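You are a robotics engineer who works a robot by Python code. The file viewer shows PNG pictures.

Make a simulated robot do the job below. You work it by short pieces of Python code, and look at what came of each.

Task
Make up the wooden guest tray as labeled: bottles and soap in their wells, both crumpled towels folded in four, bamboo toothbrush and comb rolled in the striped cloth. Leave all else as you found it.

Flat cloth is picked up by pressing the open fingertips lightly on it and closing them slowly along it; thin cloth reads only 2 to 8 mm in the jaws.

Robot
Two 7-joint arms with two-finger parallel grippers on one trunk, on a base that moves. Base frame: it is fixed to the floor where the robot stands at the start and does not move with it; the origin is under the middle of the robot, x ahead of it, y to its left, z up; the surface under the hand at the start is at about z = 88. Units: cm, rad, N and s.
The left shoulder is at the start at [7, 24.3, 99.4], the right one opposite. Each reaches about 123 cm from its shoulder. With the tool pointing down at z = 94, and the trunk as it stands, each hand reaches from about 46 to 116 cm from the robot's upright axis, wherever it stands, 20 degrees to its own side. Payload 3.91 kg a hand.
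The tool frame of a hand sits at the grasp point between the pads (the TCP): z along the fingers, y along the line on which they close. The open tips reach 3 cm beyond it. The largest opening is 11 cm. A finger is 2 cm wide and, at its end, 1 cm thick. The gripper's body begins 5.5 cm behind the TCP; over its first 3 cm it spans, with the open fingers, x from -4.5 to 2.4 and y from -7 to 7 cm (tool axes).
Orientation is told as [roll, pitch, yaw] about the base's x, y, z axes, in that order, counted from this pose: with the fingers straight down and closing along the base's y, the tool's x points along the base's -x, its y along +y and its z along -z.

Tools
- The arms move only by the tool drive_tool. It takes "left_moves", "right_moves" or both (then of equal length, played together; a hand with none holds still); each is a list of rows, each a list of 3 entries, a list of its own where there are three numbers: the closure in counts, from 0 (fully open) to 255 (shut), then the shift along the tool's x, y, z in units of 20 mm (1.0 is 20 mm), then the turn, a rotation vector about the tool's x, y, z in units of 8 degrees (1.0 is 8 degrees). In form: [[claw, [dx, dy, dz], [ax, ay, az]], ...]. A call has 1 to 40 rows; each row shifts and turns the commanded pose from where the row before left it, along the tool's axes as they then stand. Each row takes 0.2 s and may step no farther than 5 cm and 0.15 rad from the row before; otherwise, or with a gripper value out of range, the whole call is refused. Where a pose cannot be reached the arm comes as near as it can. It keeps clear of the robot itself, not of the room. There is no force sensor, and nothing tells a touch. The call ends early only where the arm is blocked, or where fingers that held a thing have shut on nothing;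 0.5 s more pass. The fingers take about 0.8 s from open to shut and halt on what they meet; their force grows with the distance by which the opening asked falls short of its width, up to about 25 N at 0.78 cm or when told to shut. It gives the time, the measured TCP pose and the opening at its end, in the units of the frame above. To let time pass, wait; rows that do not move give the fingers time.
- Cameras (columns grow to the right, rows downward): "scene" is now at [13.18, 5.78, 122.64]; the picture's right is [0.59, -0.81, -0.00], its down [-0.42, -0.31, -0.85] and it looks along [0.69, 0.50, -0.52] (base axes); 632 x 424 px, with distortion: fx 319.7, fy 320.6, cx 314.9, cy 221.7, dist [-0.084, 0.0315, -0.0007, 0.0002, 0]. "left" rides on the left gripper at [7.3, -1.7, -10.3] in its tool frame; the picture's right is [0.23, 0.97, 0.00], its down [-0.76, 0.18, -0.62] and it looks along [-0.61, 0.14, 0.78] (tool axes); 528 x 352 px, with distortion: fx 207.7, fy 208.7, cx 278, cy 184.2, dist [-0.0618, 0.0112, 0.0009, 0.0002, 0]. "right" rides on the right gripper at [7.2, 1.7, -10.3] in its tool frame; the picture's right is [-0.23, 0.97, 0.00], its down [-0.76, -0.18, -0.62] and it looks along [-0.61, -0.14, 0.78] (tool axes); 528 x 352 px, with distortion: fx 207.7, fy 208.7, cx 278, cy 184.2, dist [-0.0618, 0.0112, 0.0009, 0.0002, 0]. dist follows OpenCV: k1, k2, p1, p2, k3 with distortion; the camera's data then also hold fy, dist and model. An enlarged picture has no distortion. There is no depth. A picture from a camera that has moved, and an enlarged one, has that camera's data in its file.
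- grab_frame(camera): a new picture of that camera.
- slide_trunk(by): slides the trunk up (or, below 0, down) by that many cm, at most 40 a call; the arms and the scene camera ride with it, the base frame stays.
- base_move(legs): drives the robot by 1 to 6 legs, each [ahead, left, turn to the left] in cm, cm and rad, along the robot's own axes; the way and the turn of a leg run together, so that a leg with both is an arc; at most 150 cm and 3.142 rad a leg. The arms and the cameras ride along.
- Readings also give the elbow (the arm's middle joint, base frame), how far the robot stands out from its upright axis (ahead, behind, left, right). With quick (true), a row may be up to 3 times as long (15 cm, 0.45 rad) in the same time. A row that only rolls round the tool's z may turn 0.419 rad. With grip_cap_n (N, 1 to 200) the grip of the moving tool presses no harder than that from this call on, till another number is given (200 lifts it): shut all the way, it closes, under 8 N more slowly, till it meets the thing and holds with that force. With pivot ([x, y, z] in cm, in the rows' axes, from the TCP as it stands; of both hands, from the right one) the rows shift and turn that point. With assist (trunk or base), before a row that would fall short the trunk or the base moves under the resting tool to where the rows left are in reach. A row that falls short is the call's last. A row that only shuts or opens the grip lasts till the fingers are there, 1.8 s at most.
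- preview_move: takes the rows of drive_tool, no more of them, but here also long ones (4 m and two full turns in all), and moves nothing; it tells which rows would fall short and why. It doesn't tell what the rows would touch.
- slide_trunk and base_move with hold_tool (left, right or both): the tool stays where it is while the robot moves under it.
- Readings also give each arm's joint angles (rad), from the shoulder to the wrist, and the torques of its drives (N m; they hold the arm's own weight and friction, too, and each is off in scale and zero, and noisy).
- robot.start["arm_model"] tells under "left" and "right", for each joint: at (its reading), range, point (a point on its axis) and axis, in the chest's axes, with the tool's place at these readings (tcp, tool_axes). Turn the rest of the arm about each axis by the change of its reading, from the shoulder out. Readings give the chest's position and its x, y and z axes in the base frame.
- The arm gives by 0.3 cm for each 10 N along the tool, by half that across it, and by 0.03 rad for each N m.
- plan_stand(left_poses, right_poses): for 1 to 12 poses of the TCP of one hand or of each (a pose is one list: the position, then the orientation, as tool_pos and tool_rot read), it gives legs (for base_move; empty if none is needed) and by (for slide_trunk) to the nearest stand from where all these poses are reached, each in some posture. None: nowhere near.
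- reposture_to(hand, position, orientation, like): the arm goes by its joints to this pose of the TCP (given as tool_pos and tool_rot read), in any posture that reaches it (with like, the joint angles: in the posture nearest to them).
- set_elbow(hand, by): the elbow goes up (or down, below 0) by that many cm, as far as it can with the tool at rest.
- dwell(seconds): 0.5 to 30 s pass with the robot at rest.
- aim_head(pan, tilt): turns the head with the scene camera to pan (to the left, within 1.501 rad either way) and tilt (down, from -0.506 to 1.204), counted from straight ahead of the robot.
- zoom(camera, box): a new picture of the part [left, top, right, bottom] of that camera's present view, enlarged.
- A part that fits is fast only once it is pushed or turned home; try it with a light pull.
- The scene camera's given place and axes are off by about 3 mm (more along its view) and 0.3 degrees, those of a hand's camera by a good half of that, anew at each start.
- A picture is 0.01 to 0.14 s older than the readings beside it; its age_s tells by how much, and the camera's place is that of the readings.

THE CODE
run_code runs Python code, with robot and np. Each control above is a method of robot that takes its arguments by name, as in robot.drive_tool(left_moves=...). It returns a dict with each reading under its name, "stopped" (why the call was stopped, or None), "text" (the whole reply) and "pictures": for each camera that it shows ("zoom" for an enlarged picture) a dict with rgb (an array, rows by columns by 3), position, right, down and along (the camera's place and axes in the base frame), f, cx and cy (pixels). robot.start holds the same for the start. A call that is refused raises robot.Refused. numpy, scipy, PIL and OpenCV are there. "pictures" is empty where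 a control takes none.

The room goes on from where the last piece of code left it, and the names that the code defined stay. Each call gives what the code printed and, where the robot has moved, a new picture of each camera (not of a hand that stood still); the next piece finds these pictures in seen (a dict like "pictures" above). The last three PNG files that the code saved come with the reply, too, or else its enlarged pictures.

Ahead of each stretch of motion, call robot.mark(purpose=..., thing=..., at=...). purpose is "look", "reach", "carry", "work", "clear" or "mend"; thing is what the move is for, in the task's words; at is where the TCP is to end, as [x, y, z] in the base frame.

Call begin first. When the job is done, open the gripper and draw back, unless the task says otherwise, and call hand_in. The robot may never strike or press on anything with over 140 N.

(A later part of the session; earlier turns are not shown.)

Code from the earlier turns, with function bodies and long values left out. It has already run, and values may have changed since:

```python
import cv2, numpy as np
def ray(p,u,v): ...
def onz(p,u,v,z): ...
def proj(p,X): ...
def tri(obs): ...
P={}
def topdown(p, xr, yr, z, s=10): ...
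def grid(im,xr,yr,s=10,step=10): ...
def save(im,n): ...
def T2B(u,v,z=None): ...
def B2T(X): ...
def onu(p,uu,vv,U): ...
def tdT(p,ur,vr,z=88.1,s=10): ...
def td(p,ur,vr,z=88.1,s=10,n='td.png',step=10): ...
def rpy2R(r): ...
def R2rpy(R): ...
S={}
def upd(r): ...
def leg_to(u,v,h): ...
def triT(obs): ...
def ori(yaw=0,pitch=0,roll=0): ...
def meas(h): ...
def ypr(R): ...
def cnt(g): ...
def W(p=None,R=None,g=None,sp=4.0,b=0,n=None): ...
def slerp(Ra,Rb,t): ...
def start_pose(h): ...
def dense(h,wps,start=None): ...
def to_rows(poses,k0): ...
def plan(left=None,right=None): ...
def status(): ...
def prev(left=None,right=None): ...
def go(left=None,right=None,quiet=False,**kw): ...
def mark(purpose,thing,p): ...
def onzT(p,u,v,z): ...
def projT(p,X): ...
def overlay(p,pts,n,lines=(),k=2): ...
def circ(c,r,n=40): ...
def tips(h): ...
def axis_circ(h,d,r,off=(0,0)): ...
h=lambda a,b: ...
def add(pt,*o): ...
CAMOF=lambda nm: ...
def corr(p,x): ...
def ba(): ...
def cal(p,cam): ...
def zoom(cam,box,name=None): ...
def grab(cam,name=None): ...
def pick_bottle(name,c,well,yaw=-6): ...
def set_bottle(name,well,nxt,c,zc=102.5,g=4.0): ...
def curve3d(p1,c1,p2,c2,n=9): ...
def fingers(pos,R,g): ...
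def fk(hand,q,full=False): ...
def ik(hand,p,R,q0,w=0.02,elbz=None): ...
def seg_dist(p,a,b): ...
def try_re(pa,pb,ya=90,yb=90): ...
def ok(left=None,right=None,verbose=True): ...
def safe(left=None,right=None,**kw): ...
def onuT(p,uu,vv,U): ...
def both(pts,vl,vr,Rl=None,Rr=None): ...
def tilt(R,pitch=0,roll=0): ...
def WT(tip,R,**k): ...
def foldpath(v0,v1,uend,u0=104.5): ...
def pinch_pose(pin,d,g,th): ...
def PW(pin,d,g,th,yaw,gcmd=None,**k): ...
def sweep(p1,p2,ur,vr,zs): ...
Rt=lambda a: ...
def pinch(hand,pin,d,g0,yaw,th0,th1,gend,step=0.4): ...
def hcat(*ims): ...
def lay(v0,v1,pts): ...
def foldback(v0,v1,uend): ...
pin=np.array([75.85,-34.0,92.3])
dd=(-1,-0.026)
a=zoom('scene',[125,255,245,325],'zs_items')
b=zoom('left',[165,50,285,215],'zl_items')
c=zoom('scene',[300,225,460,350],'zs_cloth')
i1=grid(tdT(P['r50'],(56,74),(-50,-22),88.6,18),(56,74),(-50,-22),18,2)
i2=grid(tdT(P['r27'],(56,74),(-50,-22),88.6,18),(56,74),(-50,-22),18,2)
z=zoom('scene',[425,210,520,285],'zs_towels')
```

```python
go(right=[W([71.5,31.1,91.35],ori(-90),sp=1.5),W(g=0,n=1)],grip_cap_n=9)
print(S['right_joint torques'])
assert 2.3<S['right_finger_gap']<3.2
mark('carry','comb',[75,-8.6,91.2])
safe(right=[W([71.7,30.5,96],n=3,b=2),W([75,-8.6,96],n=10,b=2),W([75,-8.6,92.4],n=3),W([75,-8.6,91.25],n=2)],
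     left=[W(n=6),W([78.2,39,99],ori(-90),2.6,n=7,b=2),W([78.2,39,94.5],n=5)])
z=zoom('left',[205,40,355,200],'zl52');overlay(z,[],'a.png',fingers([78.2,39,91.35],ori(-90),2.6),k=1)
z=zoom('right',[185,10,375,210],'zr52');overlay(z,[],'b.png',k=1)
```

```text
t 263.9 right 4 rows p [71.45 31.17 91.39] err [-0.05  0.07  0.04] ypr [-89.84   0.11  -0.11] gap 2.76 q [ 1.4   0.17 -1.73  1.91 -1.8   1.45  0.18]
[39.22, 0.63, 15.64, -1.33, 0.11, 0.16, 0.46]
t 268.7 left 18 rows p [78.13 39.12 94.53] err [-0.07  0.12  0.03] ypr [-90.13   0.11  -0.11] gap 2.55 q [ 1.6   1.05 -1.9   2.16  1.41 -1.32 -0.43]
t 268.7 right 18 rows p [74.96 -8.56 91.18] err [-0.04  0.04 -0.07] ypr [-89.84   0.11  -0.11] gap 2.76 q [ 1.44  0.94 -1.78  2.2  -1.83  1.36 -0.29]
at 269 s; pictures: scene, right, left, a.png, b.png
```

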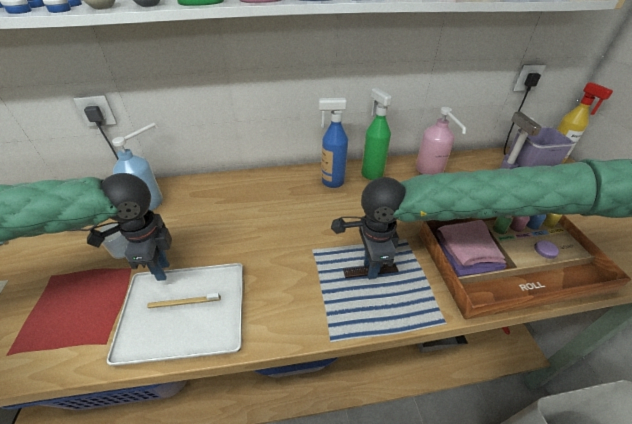

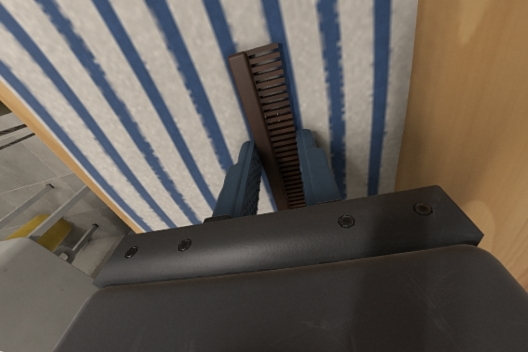

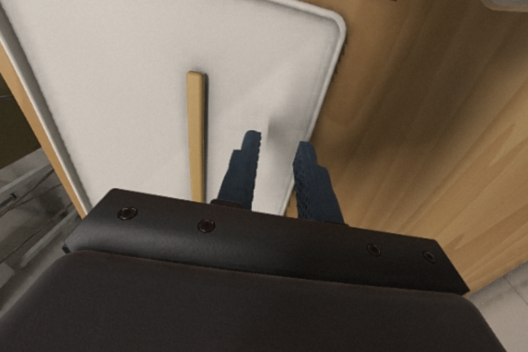

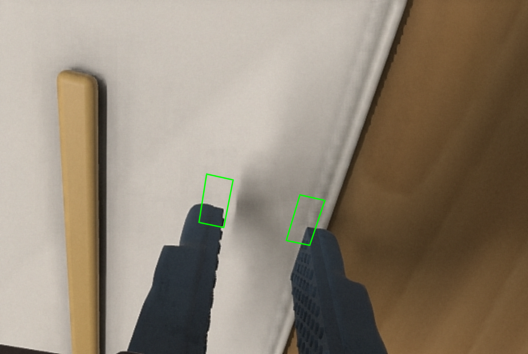

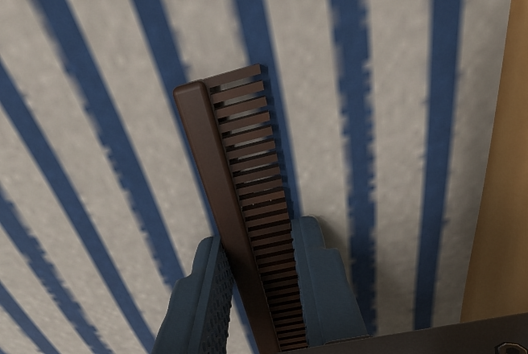

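```python
a=zoom('scene',[105,250,255,370],'zs_items2');b=grab('left','l53')
i1=grid(tdT(a,(58,84),(20,52),88.7,16),(58,84),(20,52),16,2);i2=grid(tdT(b,(58,84),(20,52),88.7,16),(58,84),(20,52),16,2)
save(hcat(i1,i2),'a.png');overlay(a,[],'b.png',k=1)
```

```text
at 269 s; pictures: a.png, b.png
```

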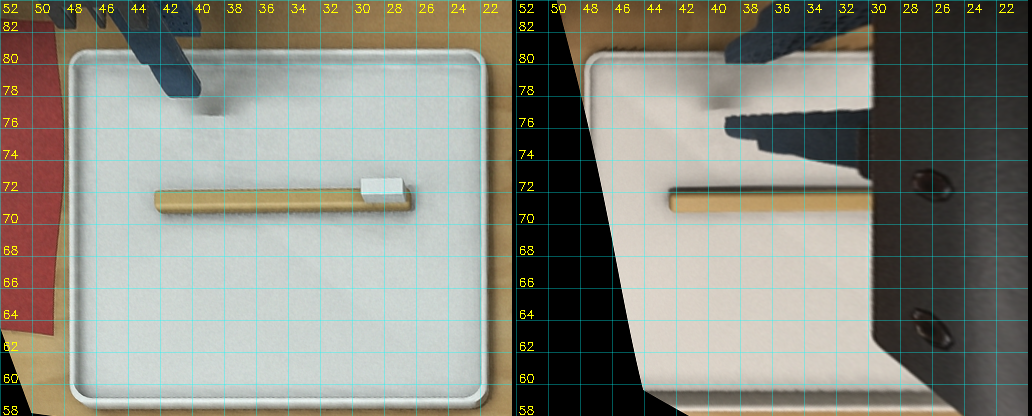

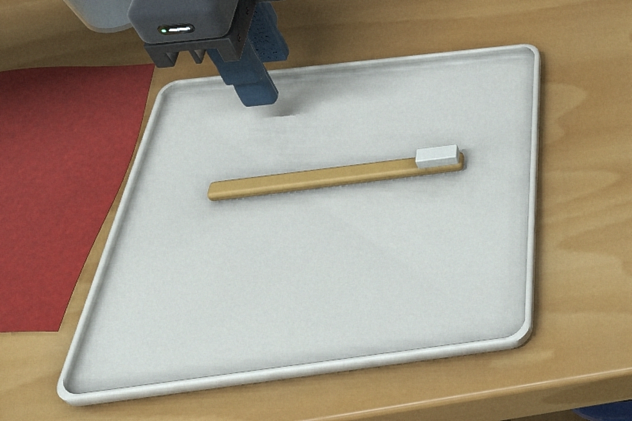

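```python
mark('reach','toothbrush',[71.5,34.2,91.4])
safe(right=[W(g=3.9,n=2),W([75,-8.6,95],n=2,b=2),W([81.5,-27,101],ori(-90),2.4,n=6)],
     left=[W([71.5,34.2,95],ori(-89.3),3.0,n=7,b=1),W([71.5,34.2,93.5],n=3)])
z=zoom('left',[205,40,355,200],'zl54');overlay(z,[],'a.png',fingers([71.5,34.2,91.35],ori(-89.3),3.0),k=1)
c=zoom('scene',[300,225,460,350],'zs_cloth2');td(c,(54,88),(-26,8),88.4,14,'b.png',2)
```

```text
t 272.3 left 10 rows p [71.46 34.16 93.48] err [-0.04 -0.04 -0.02] ypr [-89.55   0.17  -0.11] gap 2.85 q [ 1.57  1.01 -1.92  2.3   1.33 -1.31 -0.24]
t 272.3 right 10 rows p [ 81.43 -27.05 100.99] err [-0.07 -0.05 -0.01] ypr [-90.36   0.23   0.11] gap 2.34 q [ 1.58  1.21 -1.73  2.06 -1.64  1.43 -0.71]
at 272 s; pictures: scene, right, left, a.png, b.png
```

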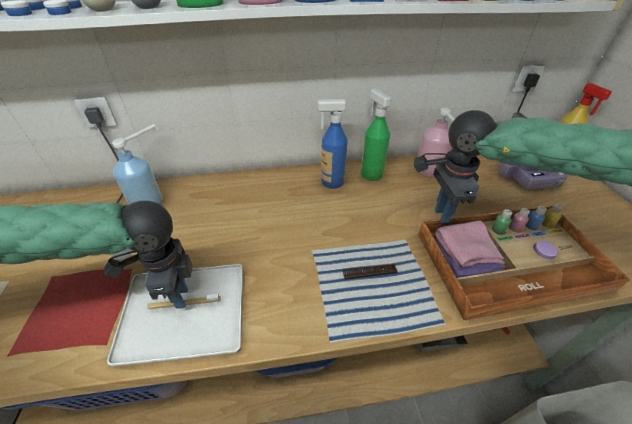

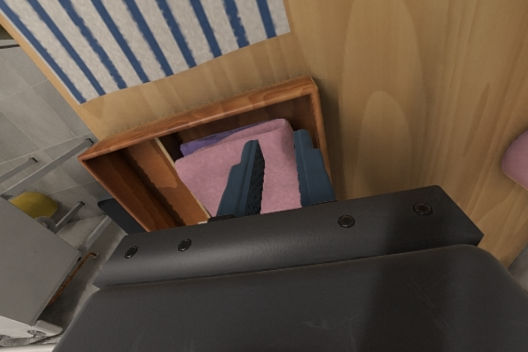

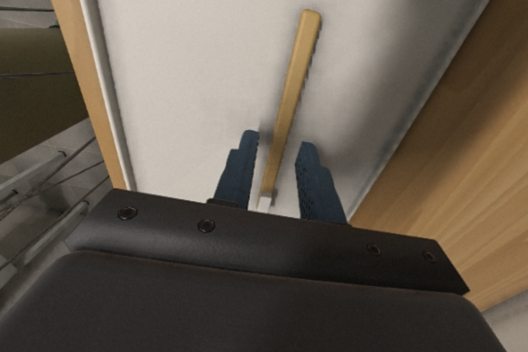

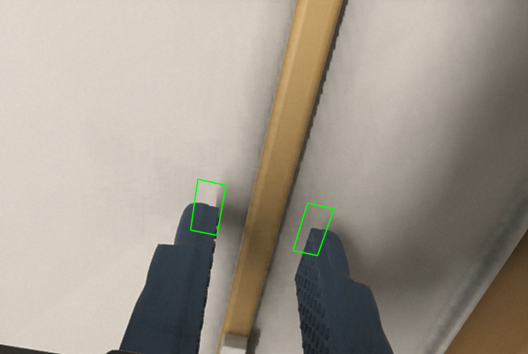

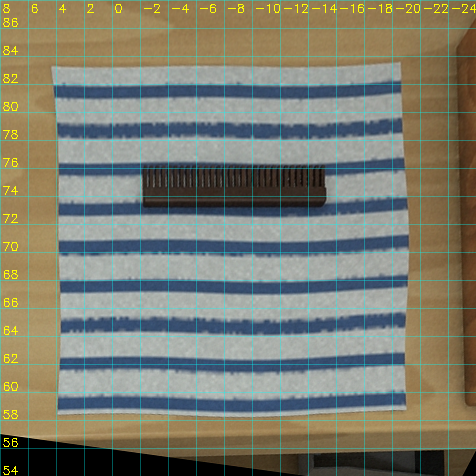

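```python
go(left=[W([71.45,34.2,91.35],ori(-89.3),sp=1.2),W(g=0,n=1)],grip_cap_n=10)
assert 0.7<S['left_finger_gap']<1.5
mark('carry','toothbrush',[75.35,-8.6,91.75])
safe(left=[W([71.7,33.5,96],n=3,b=2),W([75.35,-8.6,96],ori(-90),n=11,b=2),W([75.35,-8.6,93],n=3),W([75.35,-8.6,91.8],n=2)])
z=zoom('left',[205,10,375,200],'zl55');overlay(z,[],'a.png',k=1)
z=zoom('scene',[325,235,420,300],'zs55');overlay(z,[],'b.png',k=1)
```

```text
t 274.3 left 3 rows p [71.5  34.2  91.41] err [ 0.05 -0.    0.06] ypr [-89.15   0.11   0.  ] gap 1.14 q [ 1.54  1.01 -1.93  2.28  1.29 -1.29 -0.23]
t 278.4 left 19 rows p [75.47 -8.57 91.82] err [0.12 0.03 0.02] ypr [-90.13  -0.11   0.17] gap 1.14 q [ 1.49  0.16 -1.8   1.83  1.42 -1.36  0.13]
at 278 s; pictures: scene, left, a.png, b.png
```

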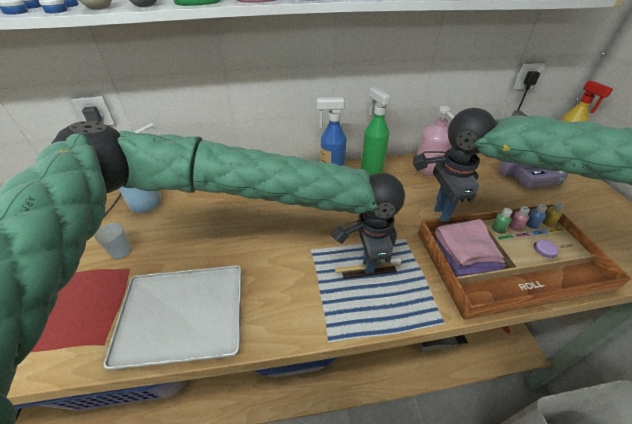

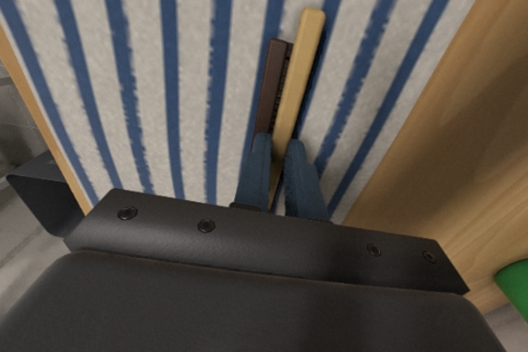

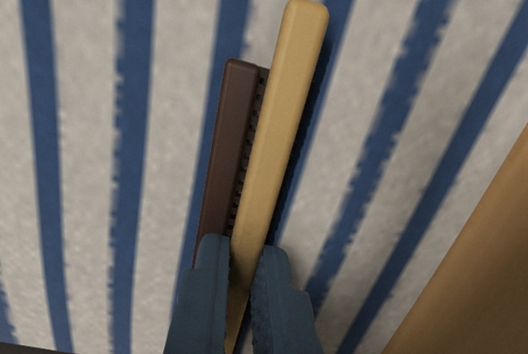

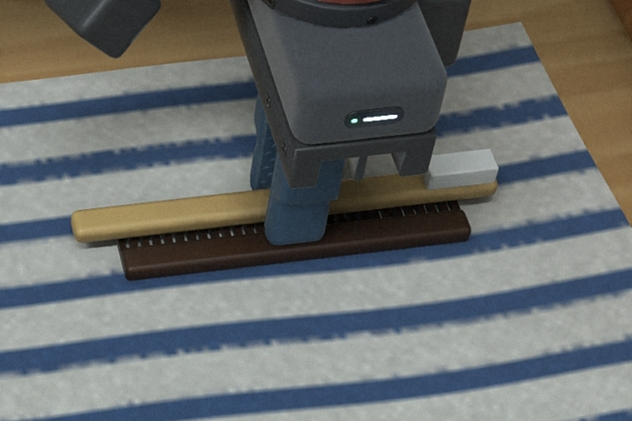

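```python
pinL=np.array([80.9,1.4,87.93]);pinR=np.array([81.15,-18.6,87.93])
mark('reach','striped cloth far corners',[82.1,1.4,91])
safe(left=[W(g=2.4,n=2),W([75.5,-8.6,95.2],n=2,b=2),PW(pinL+[0,0,4],(1,0),2.4,0,-90,n=4,b=1.5),PW(pinL+[0,0,1.5],(1,0),2.4,0,-90,n=3)],
     right=[W(n=4),PW(pinR+[0,0,7],(1,0),2.4,0,-90,n=3,b=2),PW(pinR+[0,0,1.5],(1,0),2.4,0,-90,n=4)],grip_cap_n=200)
a=zoom('left',[195,60,345,190],'zl56');wl0=PW(pinL,(1,0),2.4,0,-90);overlay(a,[],'a.png',fingers(wl0['p'],wl0['R'],2.4),k=1)
a=zoom('right',[195,60,345,190],'zr56');wr0=PW(pinR,(1,0),2.4,0,-90);overlay(a,[],'b.png',fingers(wr0['p'],wr0['R'],2.4),k=1)
print(S['left_joint torques'],S['right_joint torques'])
```

```text
t 281.5 left 11 rows p [81.97  1.43 92.42] err [-0.13  0.03 -0.01] ypr [-89.67  -0.11   0.  ] gap 2.43 q [ 1.52  0.34 -1.81  1.85  1.44 -1.34 -0.02]
t 281.5 right 11 rows p [ 82.37 -18.56  92.44] err [0.02 0.04 0.01] ypr [-89.95  -0.11  -0.  ] gap 2.34 q [ 1.48  1.04 -1.77  2.05 -1.75  1.34 -0.55]
[61.38, 0.11, 24.62, 2.86, 0.01, -0.16, 0.1] [32.53, 5.45, 16.75, -0.45, -0.01, -0.04, 0.54]
at 282 s; pictures: scene, right, left, a.png, b.png
```

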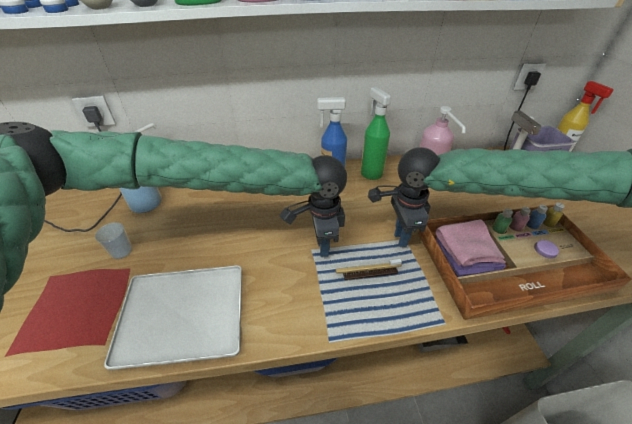

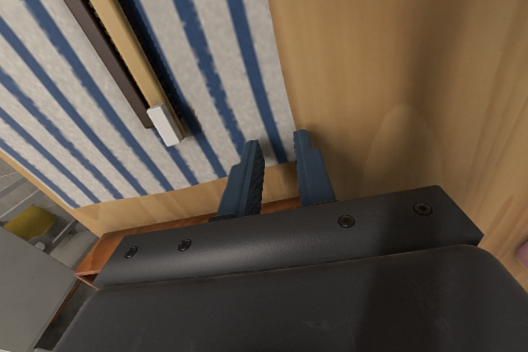

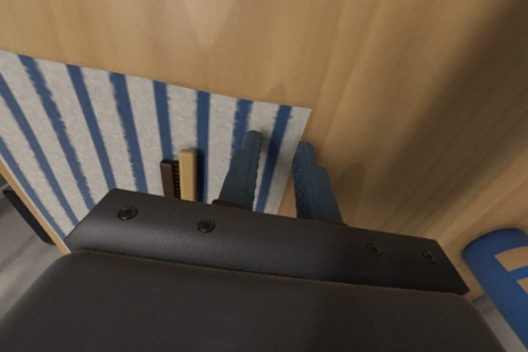

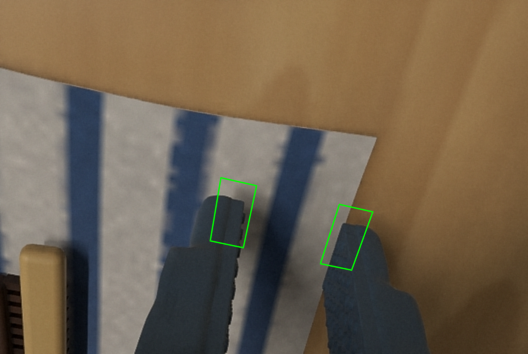

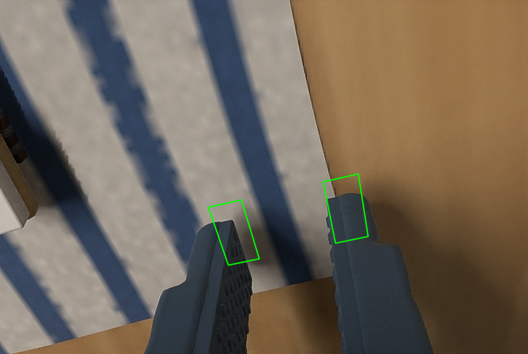

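```python
def thin(pin,d,g0,yaw):
    wp=[PW(pin+[0,0,.5],d,g0,0,yaw,n=2),PW(pin,d,g0,0,yaw,n=2),W(n=1)]
    for g in np.arange(g0-.33,1.25,-.33): wp.append(PW(pin,d,g,0,yaw,n=1))
    wp+= [PW(pin,d,.7,0,yaw,gcmd=0,n=1),PW(pin,d,.3,0,yaw,gcmd=0,n=1),W(n=2)]
    return wp
pinL=np.array([80.75,1.5,87.87]);pinR=np.array([80.85,-18.5,87.87])
mark('work','striped cloth far corners',[80.9,1.5,91])
safe(left=thin(pinL,(1,0),2.4,-90),right=thin(pinR,(1,0),2.4,-90))
print(S['left_joint torques'],S['right_joint torques'])
a=zoom('left',[195,70,345,190],'zl57');b=zoom('right',[195,60,345,190],'zr57');save(hcat(a['rgb'],b['rgb']),'a.png')
z=zoom('scene',[305,215,425,295],'zs57');overlay(z,[],'b.png',k=1)
```

```text
t 284.0 left 12 rows p [80.98  1.44 91.13] err [ 0.08 -0.06  0.26] ypr [-90.13   0.     0.17] gap 0.18 q [ 1.5   0.34 -1.81  1.86  1.42 -1.33 -0.01]
t 284.0 right 12 rows p [ 81.   -18.46  91.1 ] err [0.   0.04 0.23] ypr [-89.84   0.11   0.4 ] gap 0.18 q [ 1.46  1.05 -1.78  2.07 -1.78  1.32 -0.54]
[54.02, -0.25, 20.06, 4.12, 0.64, -0.07, 0.29] [27.01, 4.76, 12.42, -1.8, 0.37, 0.26, 0.37]
at 284 s; pictures: scene, right, left, a.png, b.png
```

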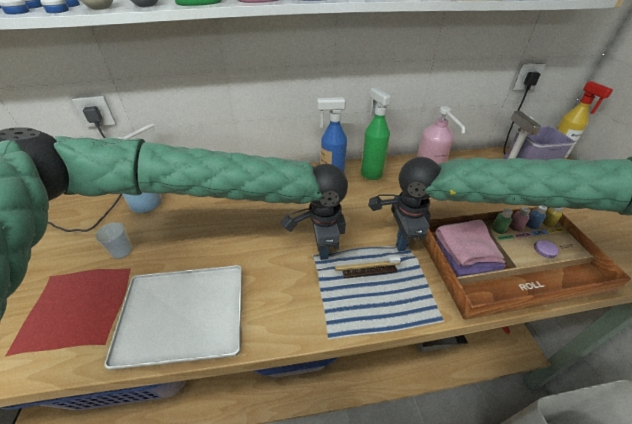

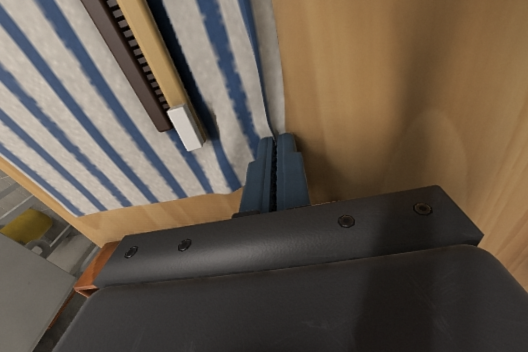

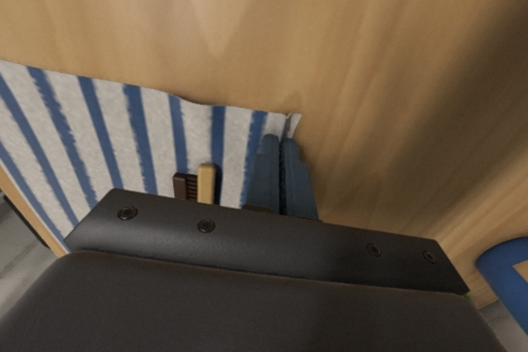

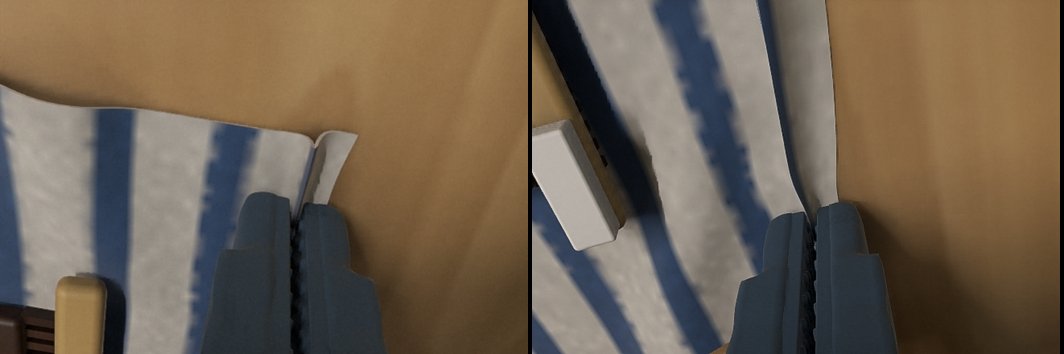

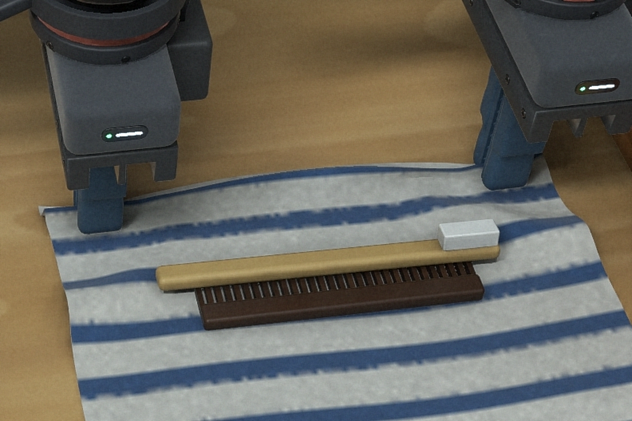

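```python
def arc(v,pts): return [WT([u,v,z],tilt(ori(-90),pt),n=n,b=b) for u,z,pt,n,b in pts]
pts=[(79.8,90.7,-3,3,1),(76.6,92.4,-12,4,1),(74.0,91.6,-22,3,.8),(72.8,89.3,-30,4,0)]
mark('work','striped cloth',[71.3,-8.5,92])
safe(left=arc(1.6,pts),right=arc(-18.6,pts))
a=zoom('left',[175,60,375,200],'zl58');b=zoom('right',[145,0,385,190],'zr58');save(hcat(a['rgb'],b['rgb']),'a.png')
z=zoom('scene',[305,235,435,325],'zs58');overlay(z,[],'b.png',k=1)
```

```text
t 287.3 left 14 rows p [71.22  1.58 91.71] err [-0.08 -0.02 -0.19] ypr [-90.24   0.    29.68] gap 0.18 q [ 1.56  0.27 -1.98  2.19  0.83 -1.49  0.51]
t 287.3 right 14 rows p [ 71.21 -18.61  91.75] err [-0.09 -0.01 -0.15] ypr [-89.95  -0.11  29.68] gap 0.18 q [ 1.35  1.25 -1.83  2.44 -2.52  1.2  -0.17]
at 287 s; pictures: scene, right, left, a.png, b.png
```

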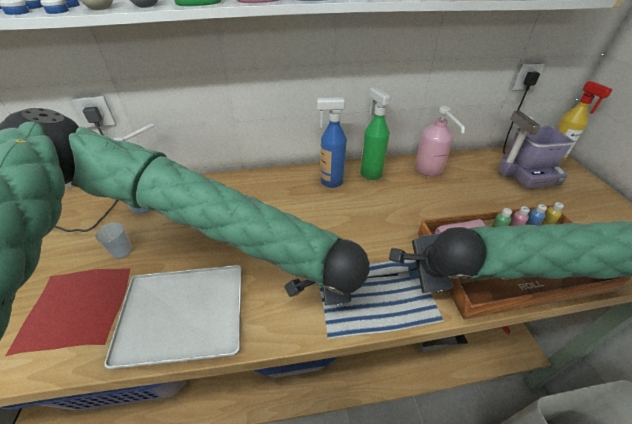

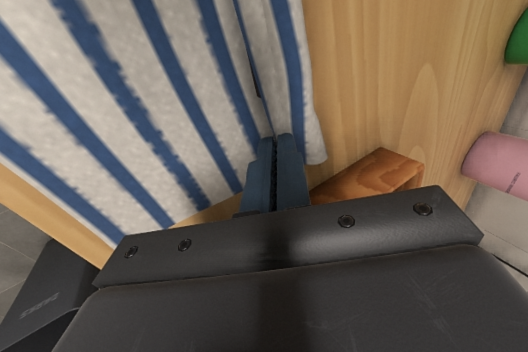

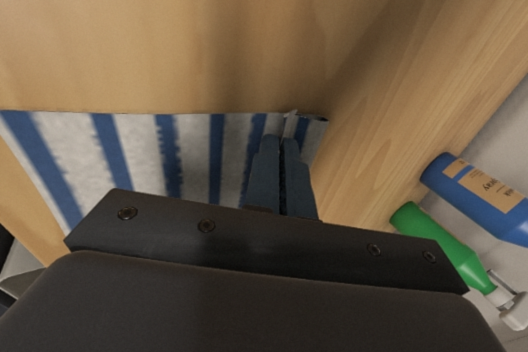

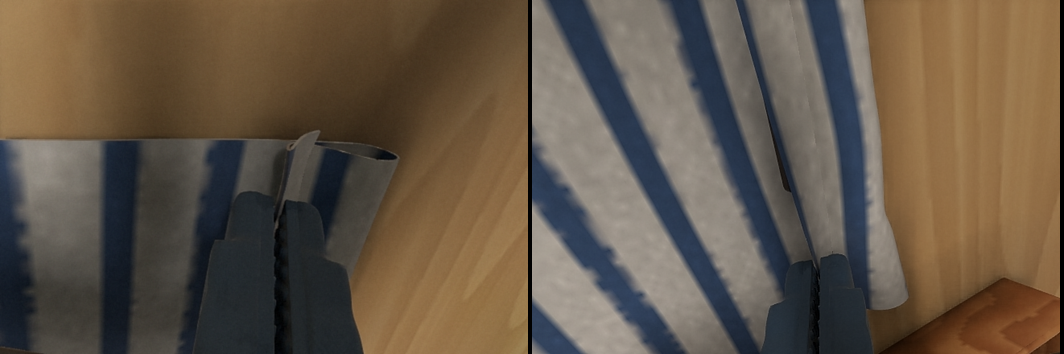

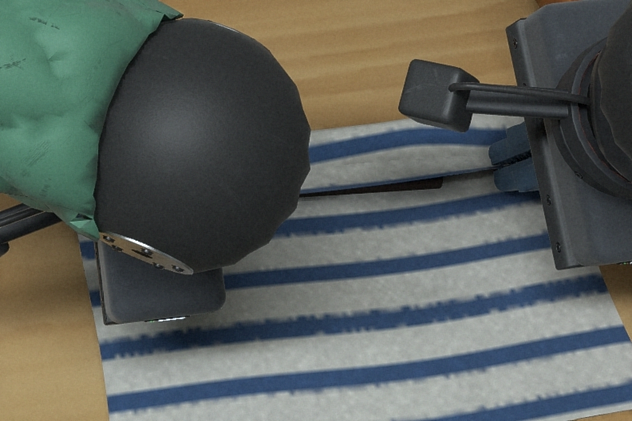

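```python
pinL=np.array([61.1,1.4,87.97]);pinR=np.array([61.2,-18.6,87.97])
def relpath(v,pin): 
    return [WT([72.6,v,89.5],tilt(ori(-90),-28),g=1.8,n=3),WT([71.2,v,91],tilt(ori(-90),-20),n=3,b=1),WT([67,v,94],tilt(ori(-90),-4),g=2.4,n=4,b=2),PW(pin+[0,0,4],(-1,0),2.4,0,-90,n=3,b=1.5),PW(pin+[0,0,1.5],(-1,0),2.4,0,-90,n=2)]
L,Rr=relpath(1.6,pinL),relpath(-18.6,pinR)
good=ok(left=L+[PW(pinL,(-1,0),2.4,0,-90),W([61,1.4,100])],right=Rr+[PW(pinR,(-1,0),2.4,0,-90),W([61,-18.6,100])])
if good:
    mark('reach','striped cloth near corners',[59.9,1.4,91])
    go(left=L,right=Rr)
    a=zoom('left',[195,60,345,190],'zl59');wl0=PW(pinL,(-1,0),2.4,0,-90);overlay(a,[],'a.png',fingers(wl0['p'],wl0['R'],2.4),k=1)
    a=zoom('right',[195,60,345,190],'zr59');wr0=PW(pinR,(-1,0),2.4,0,-90);overlay(a,[],'b.png',fingers(wr0['p'],wr0['R'],2.4),k=1)
    z=zoom('scene',[305,235,435,325],'zs59');overlay(z,[],'c.png',k=1)
```

```text
18 every row is in reach
t 290.6 left 15 rows p [59.97  1.44 92.46] err [ 0.07  0.04 -0.01] ypr [-89.73  -0.11  -0.  ] gap 2.28 q [ 1.48  0.29 -1.85  2.24  1.3  -1.39  0.43]
t 290.6 right 15 rows p [ 60.03 -18.63  92.39] err [ 0.03 -0.03 -0.08] ypr [-90.01   0.11   0.  ] gap 2.28 q [ 1.4   1.28 -1.83  2.5  -1.95  1.36 -0.32]
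at 291 s; pictures: scene, right, left, a.png, b.png, c.png
```

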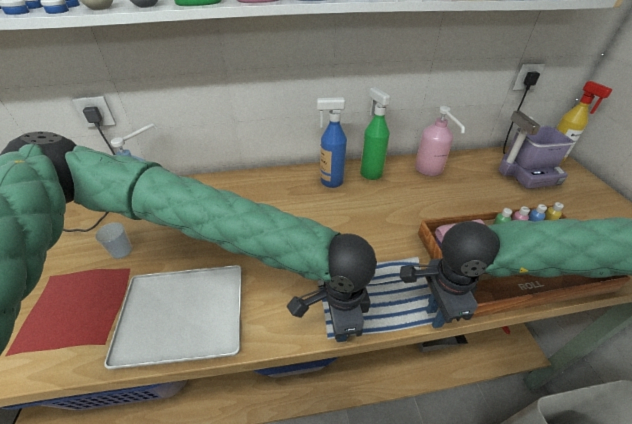

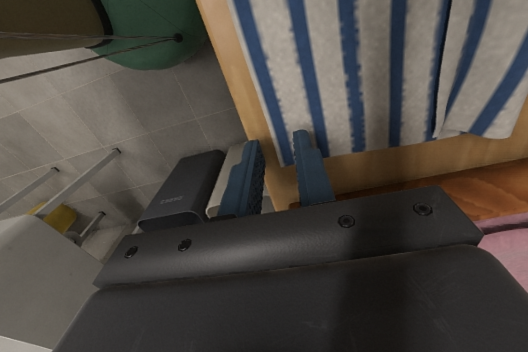

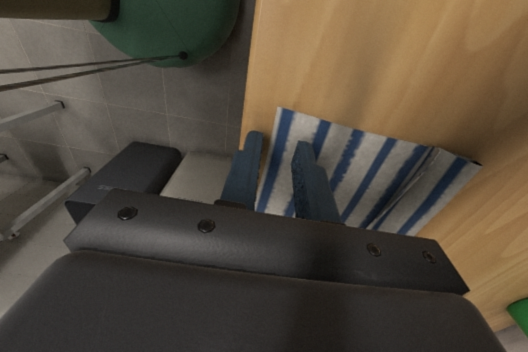

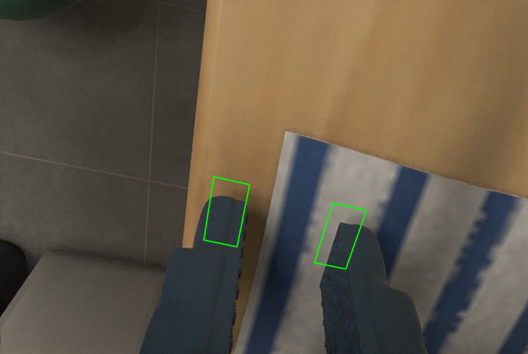

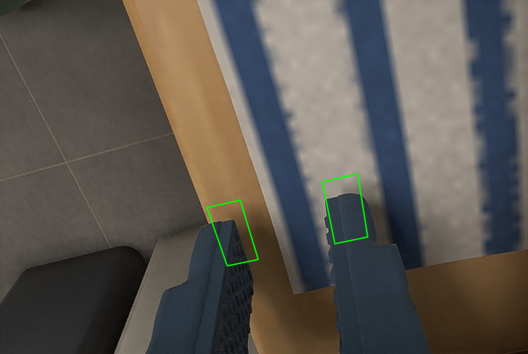

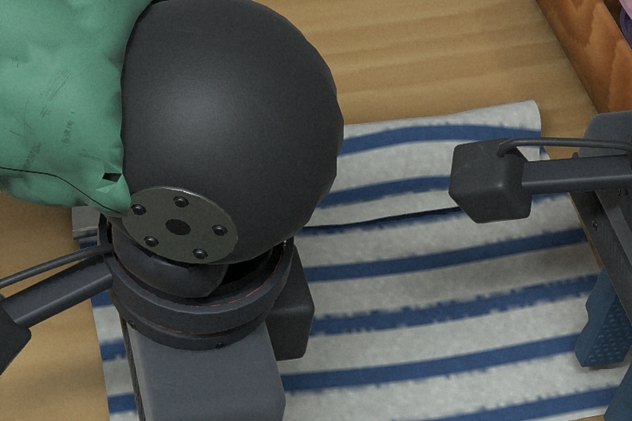

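```python
a=zoom('left',[260,90,500,250],'zl60');b=zoom('right',[225,0,528,200],'zr60')
ur=(56,82)
save(hcat(grid(tdT(a,ur,(-8,8),88.2,22),ur,(-8,8),22,2),grid(tdT(b,ur,(-24,-4),88.2,22),ur,(-24,-4),22,2)),'a.png')
save(hcat(a['rgb'],b['rgb']),'b.png')
```

```text
at 291 s; pictures: a.png, b.png
```

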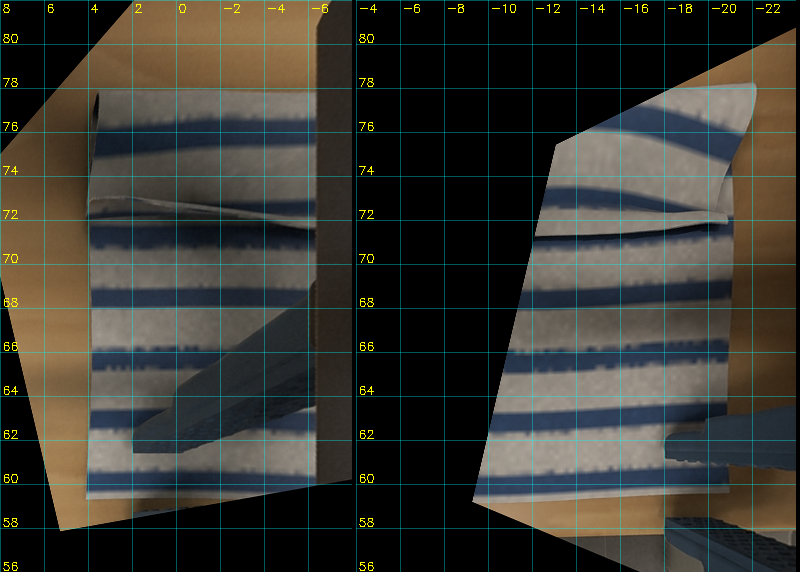

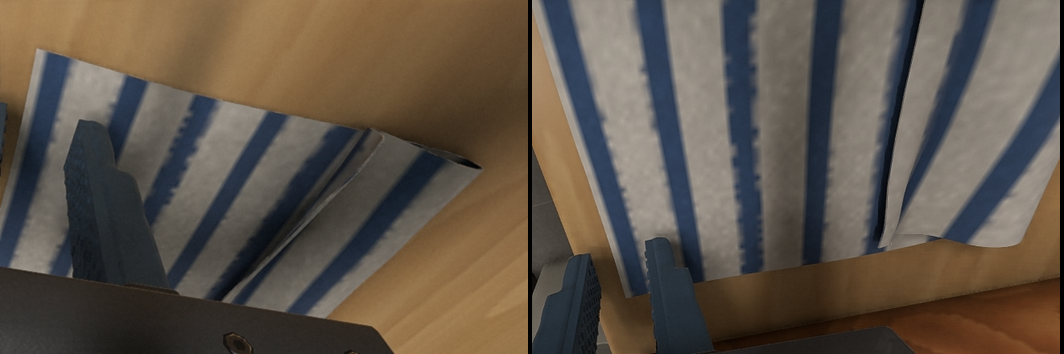

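```python
pinL=np.array([62.1,1.6,87.95]);pinR=np.array([62.25,-18.5,87.95])
mark('work','striped cloth near corners',[62,1.6,91])
safe(left=thin(pinL,(-1,0),2.3,-90),right=thin(pinR,(-1,0),2.3,-90))
print(S['left_joint torques'],S['right_joint torques'])
a=zoom('left',[215,70,465,240],'zl61');b=zoom('right',[215,10,528,210],'zr61');save(hcat(a['rgb'],b['rgb']),'a.png')
```

```text
t 293.1 left 12 rows p [61.84  1.5  91.13] err [-0.11 -0.1   0.18] ypr [-89.95   0.17   0.23] gap 0.18 q [ 1.47  0.3  -1.86  2.2   1.29 -1.38  0.39]
t 293.1 right 12 rows p [ 62.07 -18.58  91.11] err [-0.03 -0.08  0.16] ypr [-90.01   0.11  -0.11] gap 0.18 q [ 1.41  1.25 -1.84  2.45 -1.95  1.34 -0.33]
[49.04, -0.6, 17.32, 4.53, -0.22, -0.19, 0.18] [18.27, 5.61, 8.69, 0.51, -0.37, 0.2, 0.54]
at 293 s; pictures: scene, right, left, a.png
```

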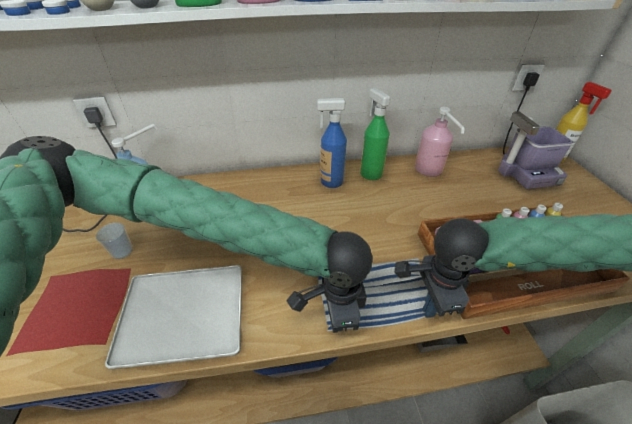

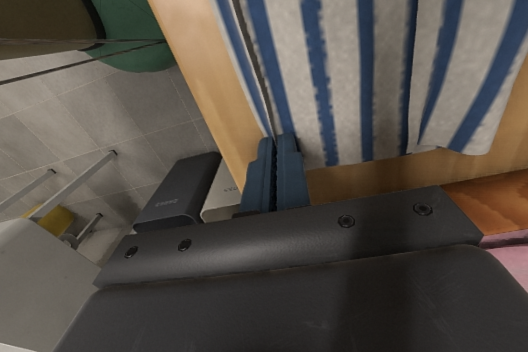

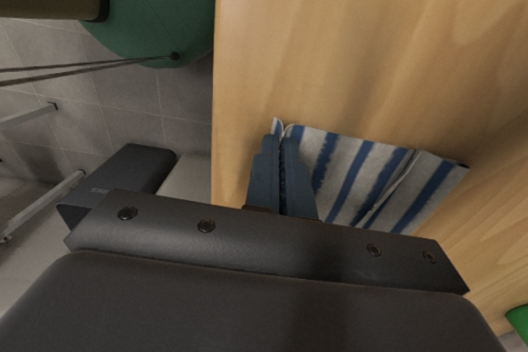

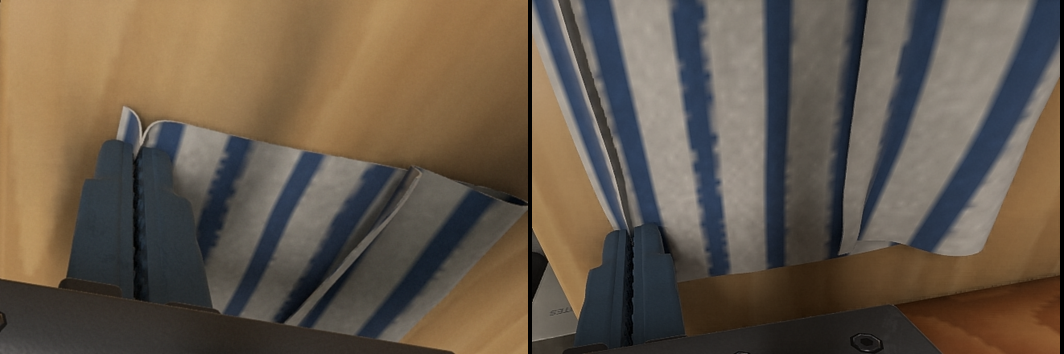

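```python
pts=[(63.3,92.0,2,3,1),(66.5,96.4,5,3,1.5),(72,99.0,9,3,1.5),(78.2,98.4,15,4,1.5),(82.1,94.8,21,3,1.5),(83.5,91.5,25,3,.8),(83.3,89.1,28,3,0)]
mark('work','striped cloth',[84.7,-8.5,91.8])
safe(left=arc(1.6,pts),right=arc(-18.6,pts))
a=zoom('left',[130,40,360,200],'zl62');b=zoom('right',[110,0,370,190],'zr62');save(hcat(a['rgb'],b['rgb']),'a.png')
z=zoom('scene',[305,215,435,305],'zs62');overlay(z,[],'b.png',k=2)
```

```text
t 298.0 left 22 rows p [84.79  1.6  91.49] err [ 0.08  0.   -0.26] ypr [-90.01   0.11 -27.9 ] gap 0.18 q [ 1.41  0.3  -1.7   1.56  1.88 -1.54 -0.33]
t 298.0 right 22 rows p [ 84.7  -18.52  91.66] err [-0.01  0.08 -0.09] ypr [-90.13   0.   -27.62] gap 0.18 q [ 1.46  0.9  -1.77  1.76 -1.34  1.62 -0.73]
at 298 s; pictures: scene, right, left, a.png, b.png
```

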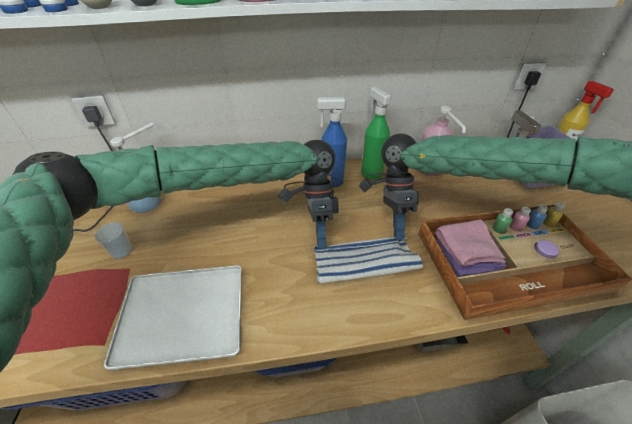

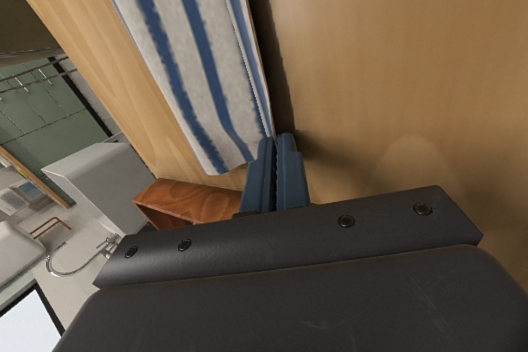

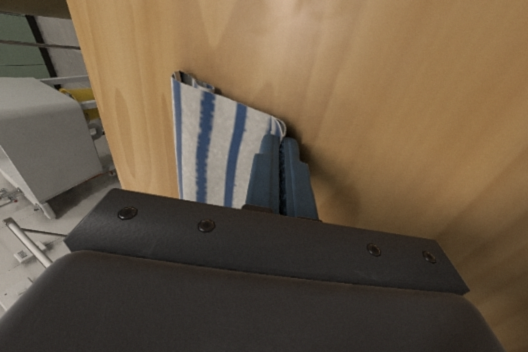

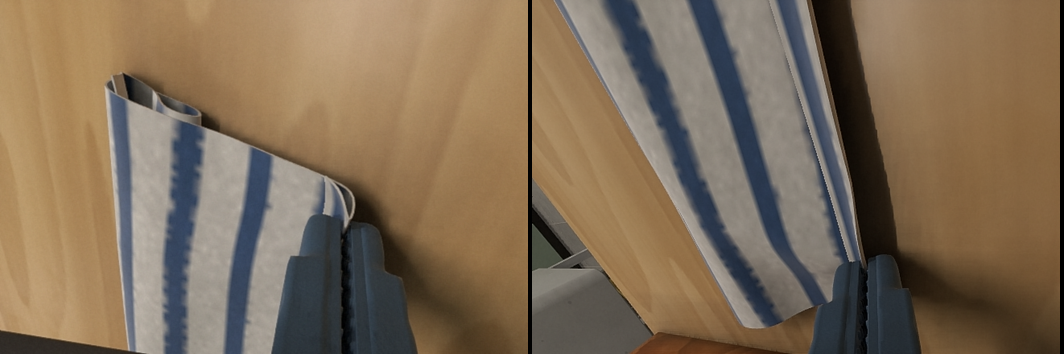

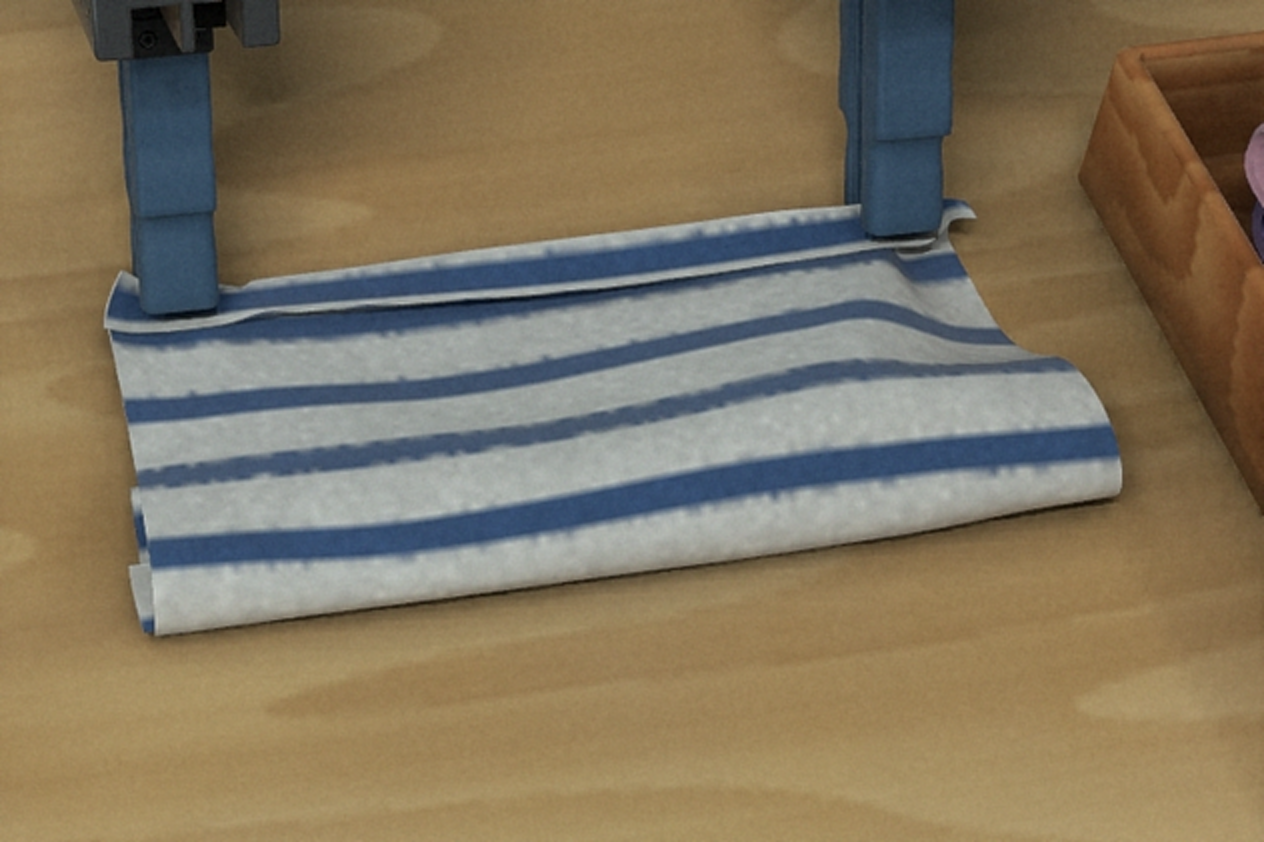

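```python
a=zoom('left',[160,60,240,115],'zl63');overlay(a,[],'a.png',k=1)
print('near fold L',triT([(P['zl62'],106,88),(P['zs62'],*h(155,632))]))
print('inner fold L',triT([(P['zl62'],200,113),(P['zs62'],*h(132,490))]))
print('flap end L',triT([(P['zl62'],122,73),(P['zs62'],*h(130,566))]))
print('near fold R',triT([(P['zr62'],740-532,324),(P['zs62'],*h(1120,490))]))
print('bristle bump',triT([(P['zr62'],772-532,246),(P['zs62'],*h(865,308))]))
print('near fold along',[onzT(P['zs62'],*h(x,y),88.15) for x,y in[(160,635),(500,592),(800,548),(1115,498)]])
```

```text
near fold L (array([72.64,  3.65, 88.62]), [0.13, 0.13])
inner fold L (array([77.04,  3.85, 88.54]), [0.14, 0.14])
flap end L (array([74.18,  4.32, 89.21]), [0.15, 0.15])
near fold R (array([ 73.37, -21.48,  89.11]), [0.29, 0.29])
bristle bump (array([ 79.43, -16.36,  89.85]), [0.02, 0.02])
near fold along [array([72.82,  3.62, 88.15]), array([72.94, -5.03, 88.15]), array([ 73.23, -12.9 ,  88.15]), array([ 73.66, -21.43,  88.15])]
at 299 s; pictures: a.png
```

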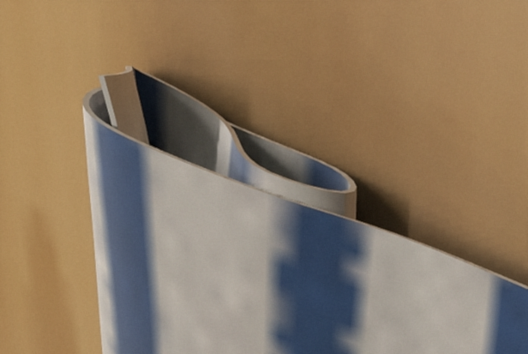

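```python
mark('reach','bundle in the striped cloth',[75.2,-8.6,91.2])
def rel2(v): return [WT([83.7,v,88.75],tilt(ori(-90),14),g=1.7,n=3),WT([86.8,v,88.6],tilt(ori(-90),6),n=4,b=.6),WT([86.8,v,93],ori(-90),n=3,b=2)]
safe(left=rel2(1.6)+[W([76,22,104],ori(-90),3,n=7),W(n=2)],
     right=rel2(-18.6)+[W([76,-9.6,99],ori(-89),6.4,n=7,b=2),W([75.2,-8.6,96],n=2)])
b=zoom('right',[160,0,430,215],'zr64');overlay(b,[],'a.png',fingers([75.2,-8.6,91.2],ori(-89),6.4),k=2)
z=zoom('scene',[305,215,435,305],'zs64');overlay(z,[],'b.png',k=2)
td(grab('right'),(68,90),(-24,6),88.3,20,'c.png',2)
```

```text
t 302.9 left 19 rows p [ 76.1   22.1  103.99] err [ 0.1   0.1  -0.01] ypr [-89.95  -0.11  -0.17] gap 3.0 q [ 1.65  0.77 -1.75  2.21  1.54 -1.44 -0.13]
t 302.9 right 19 rows p [75.25 -8.61 96.02] err [ 0.05 -0.01  0.02] ypr [-88.92   0.    -0.17] gap 6.42 q [ 1.5   0.95 -1.75  2.22 -1.76  1.41 -0.31]
at 303 s; pictures: scene, right, left, a.png, b.png, c.png
```

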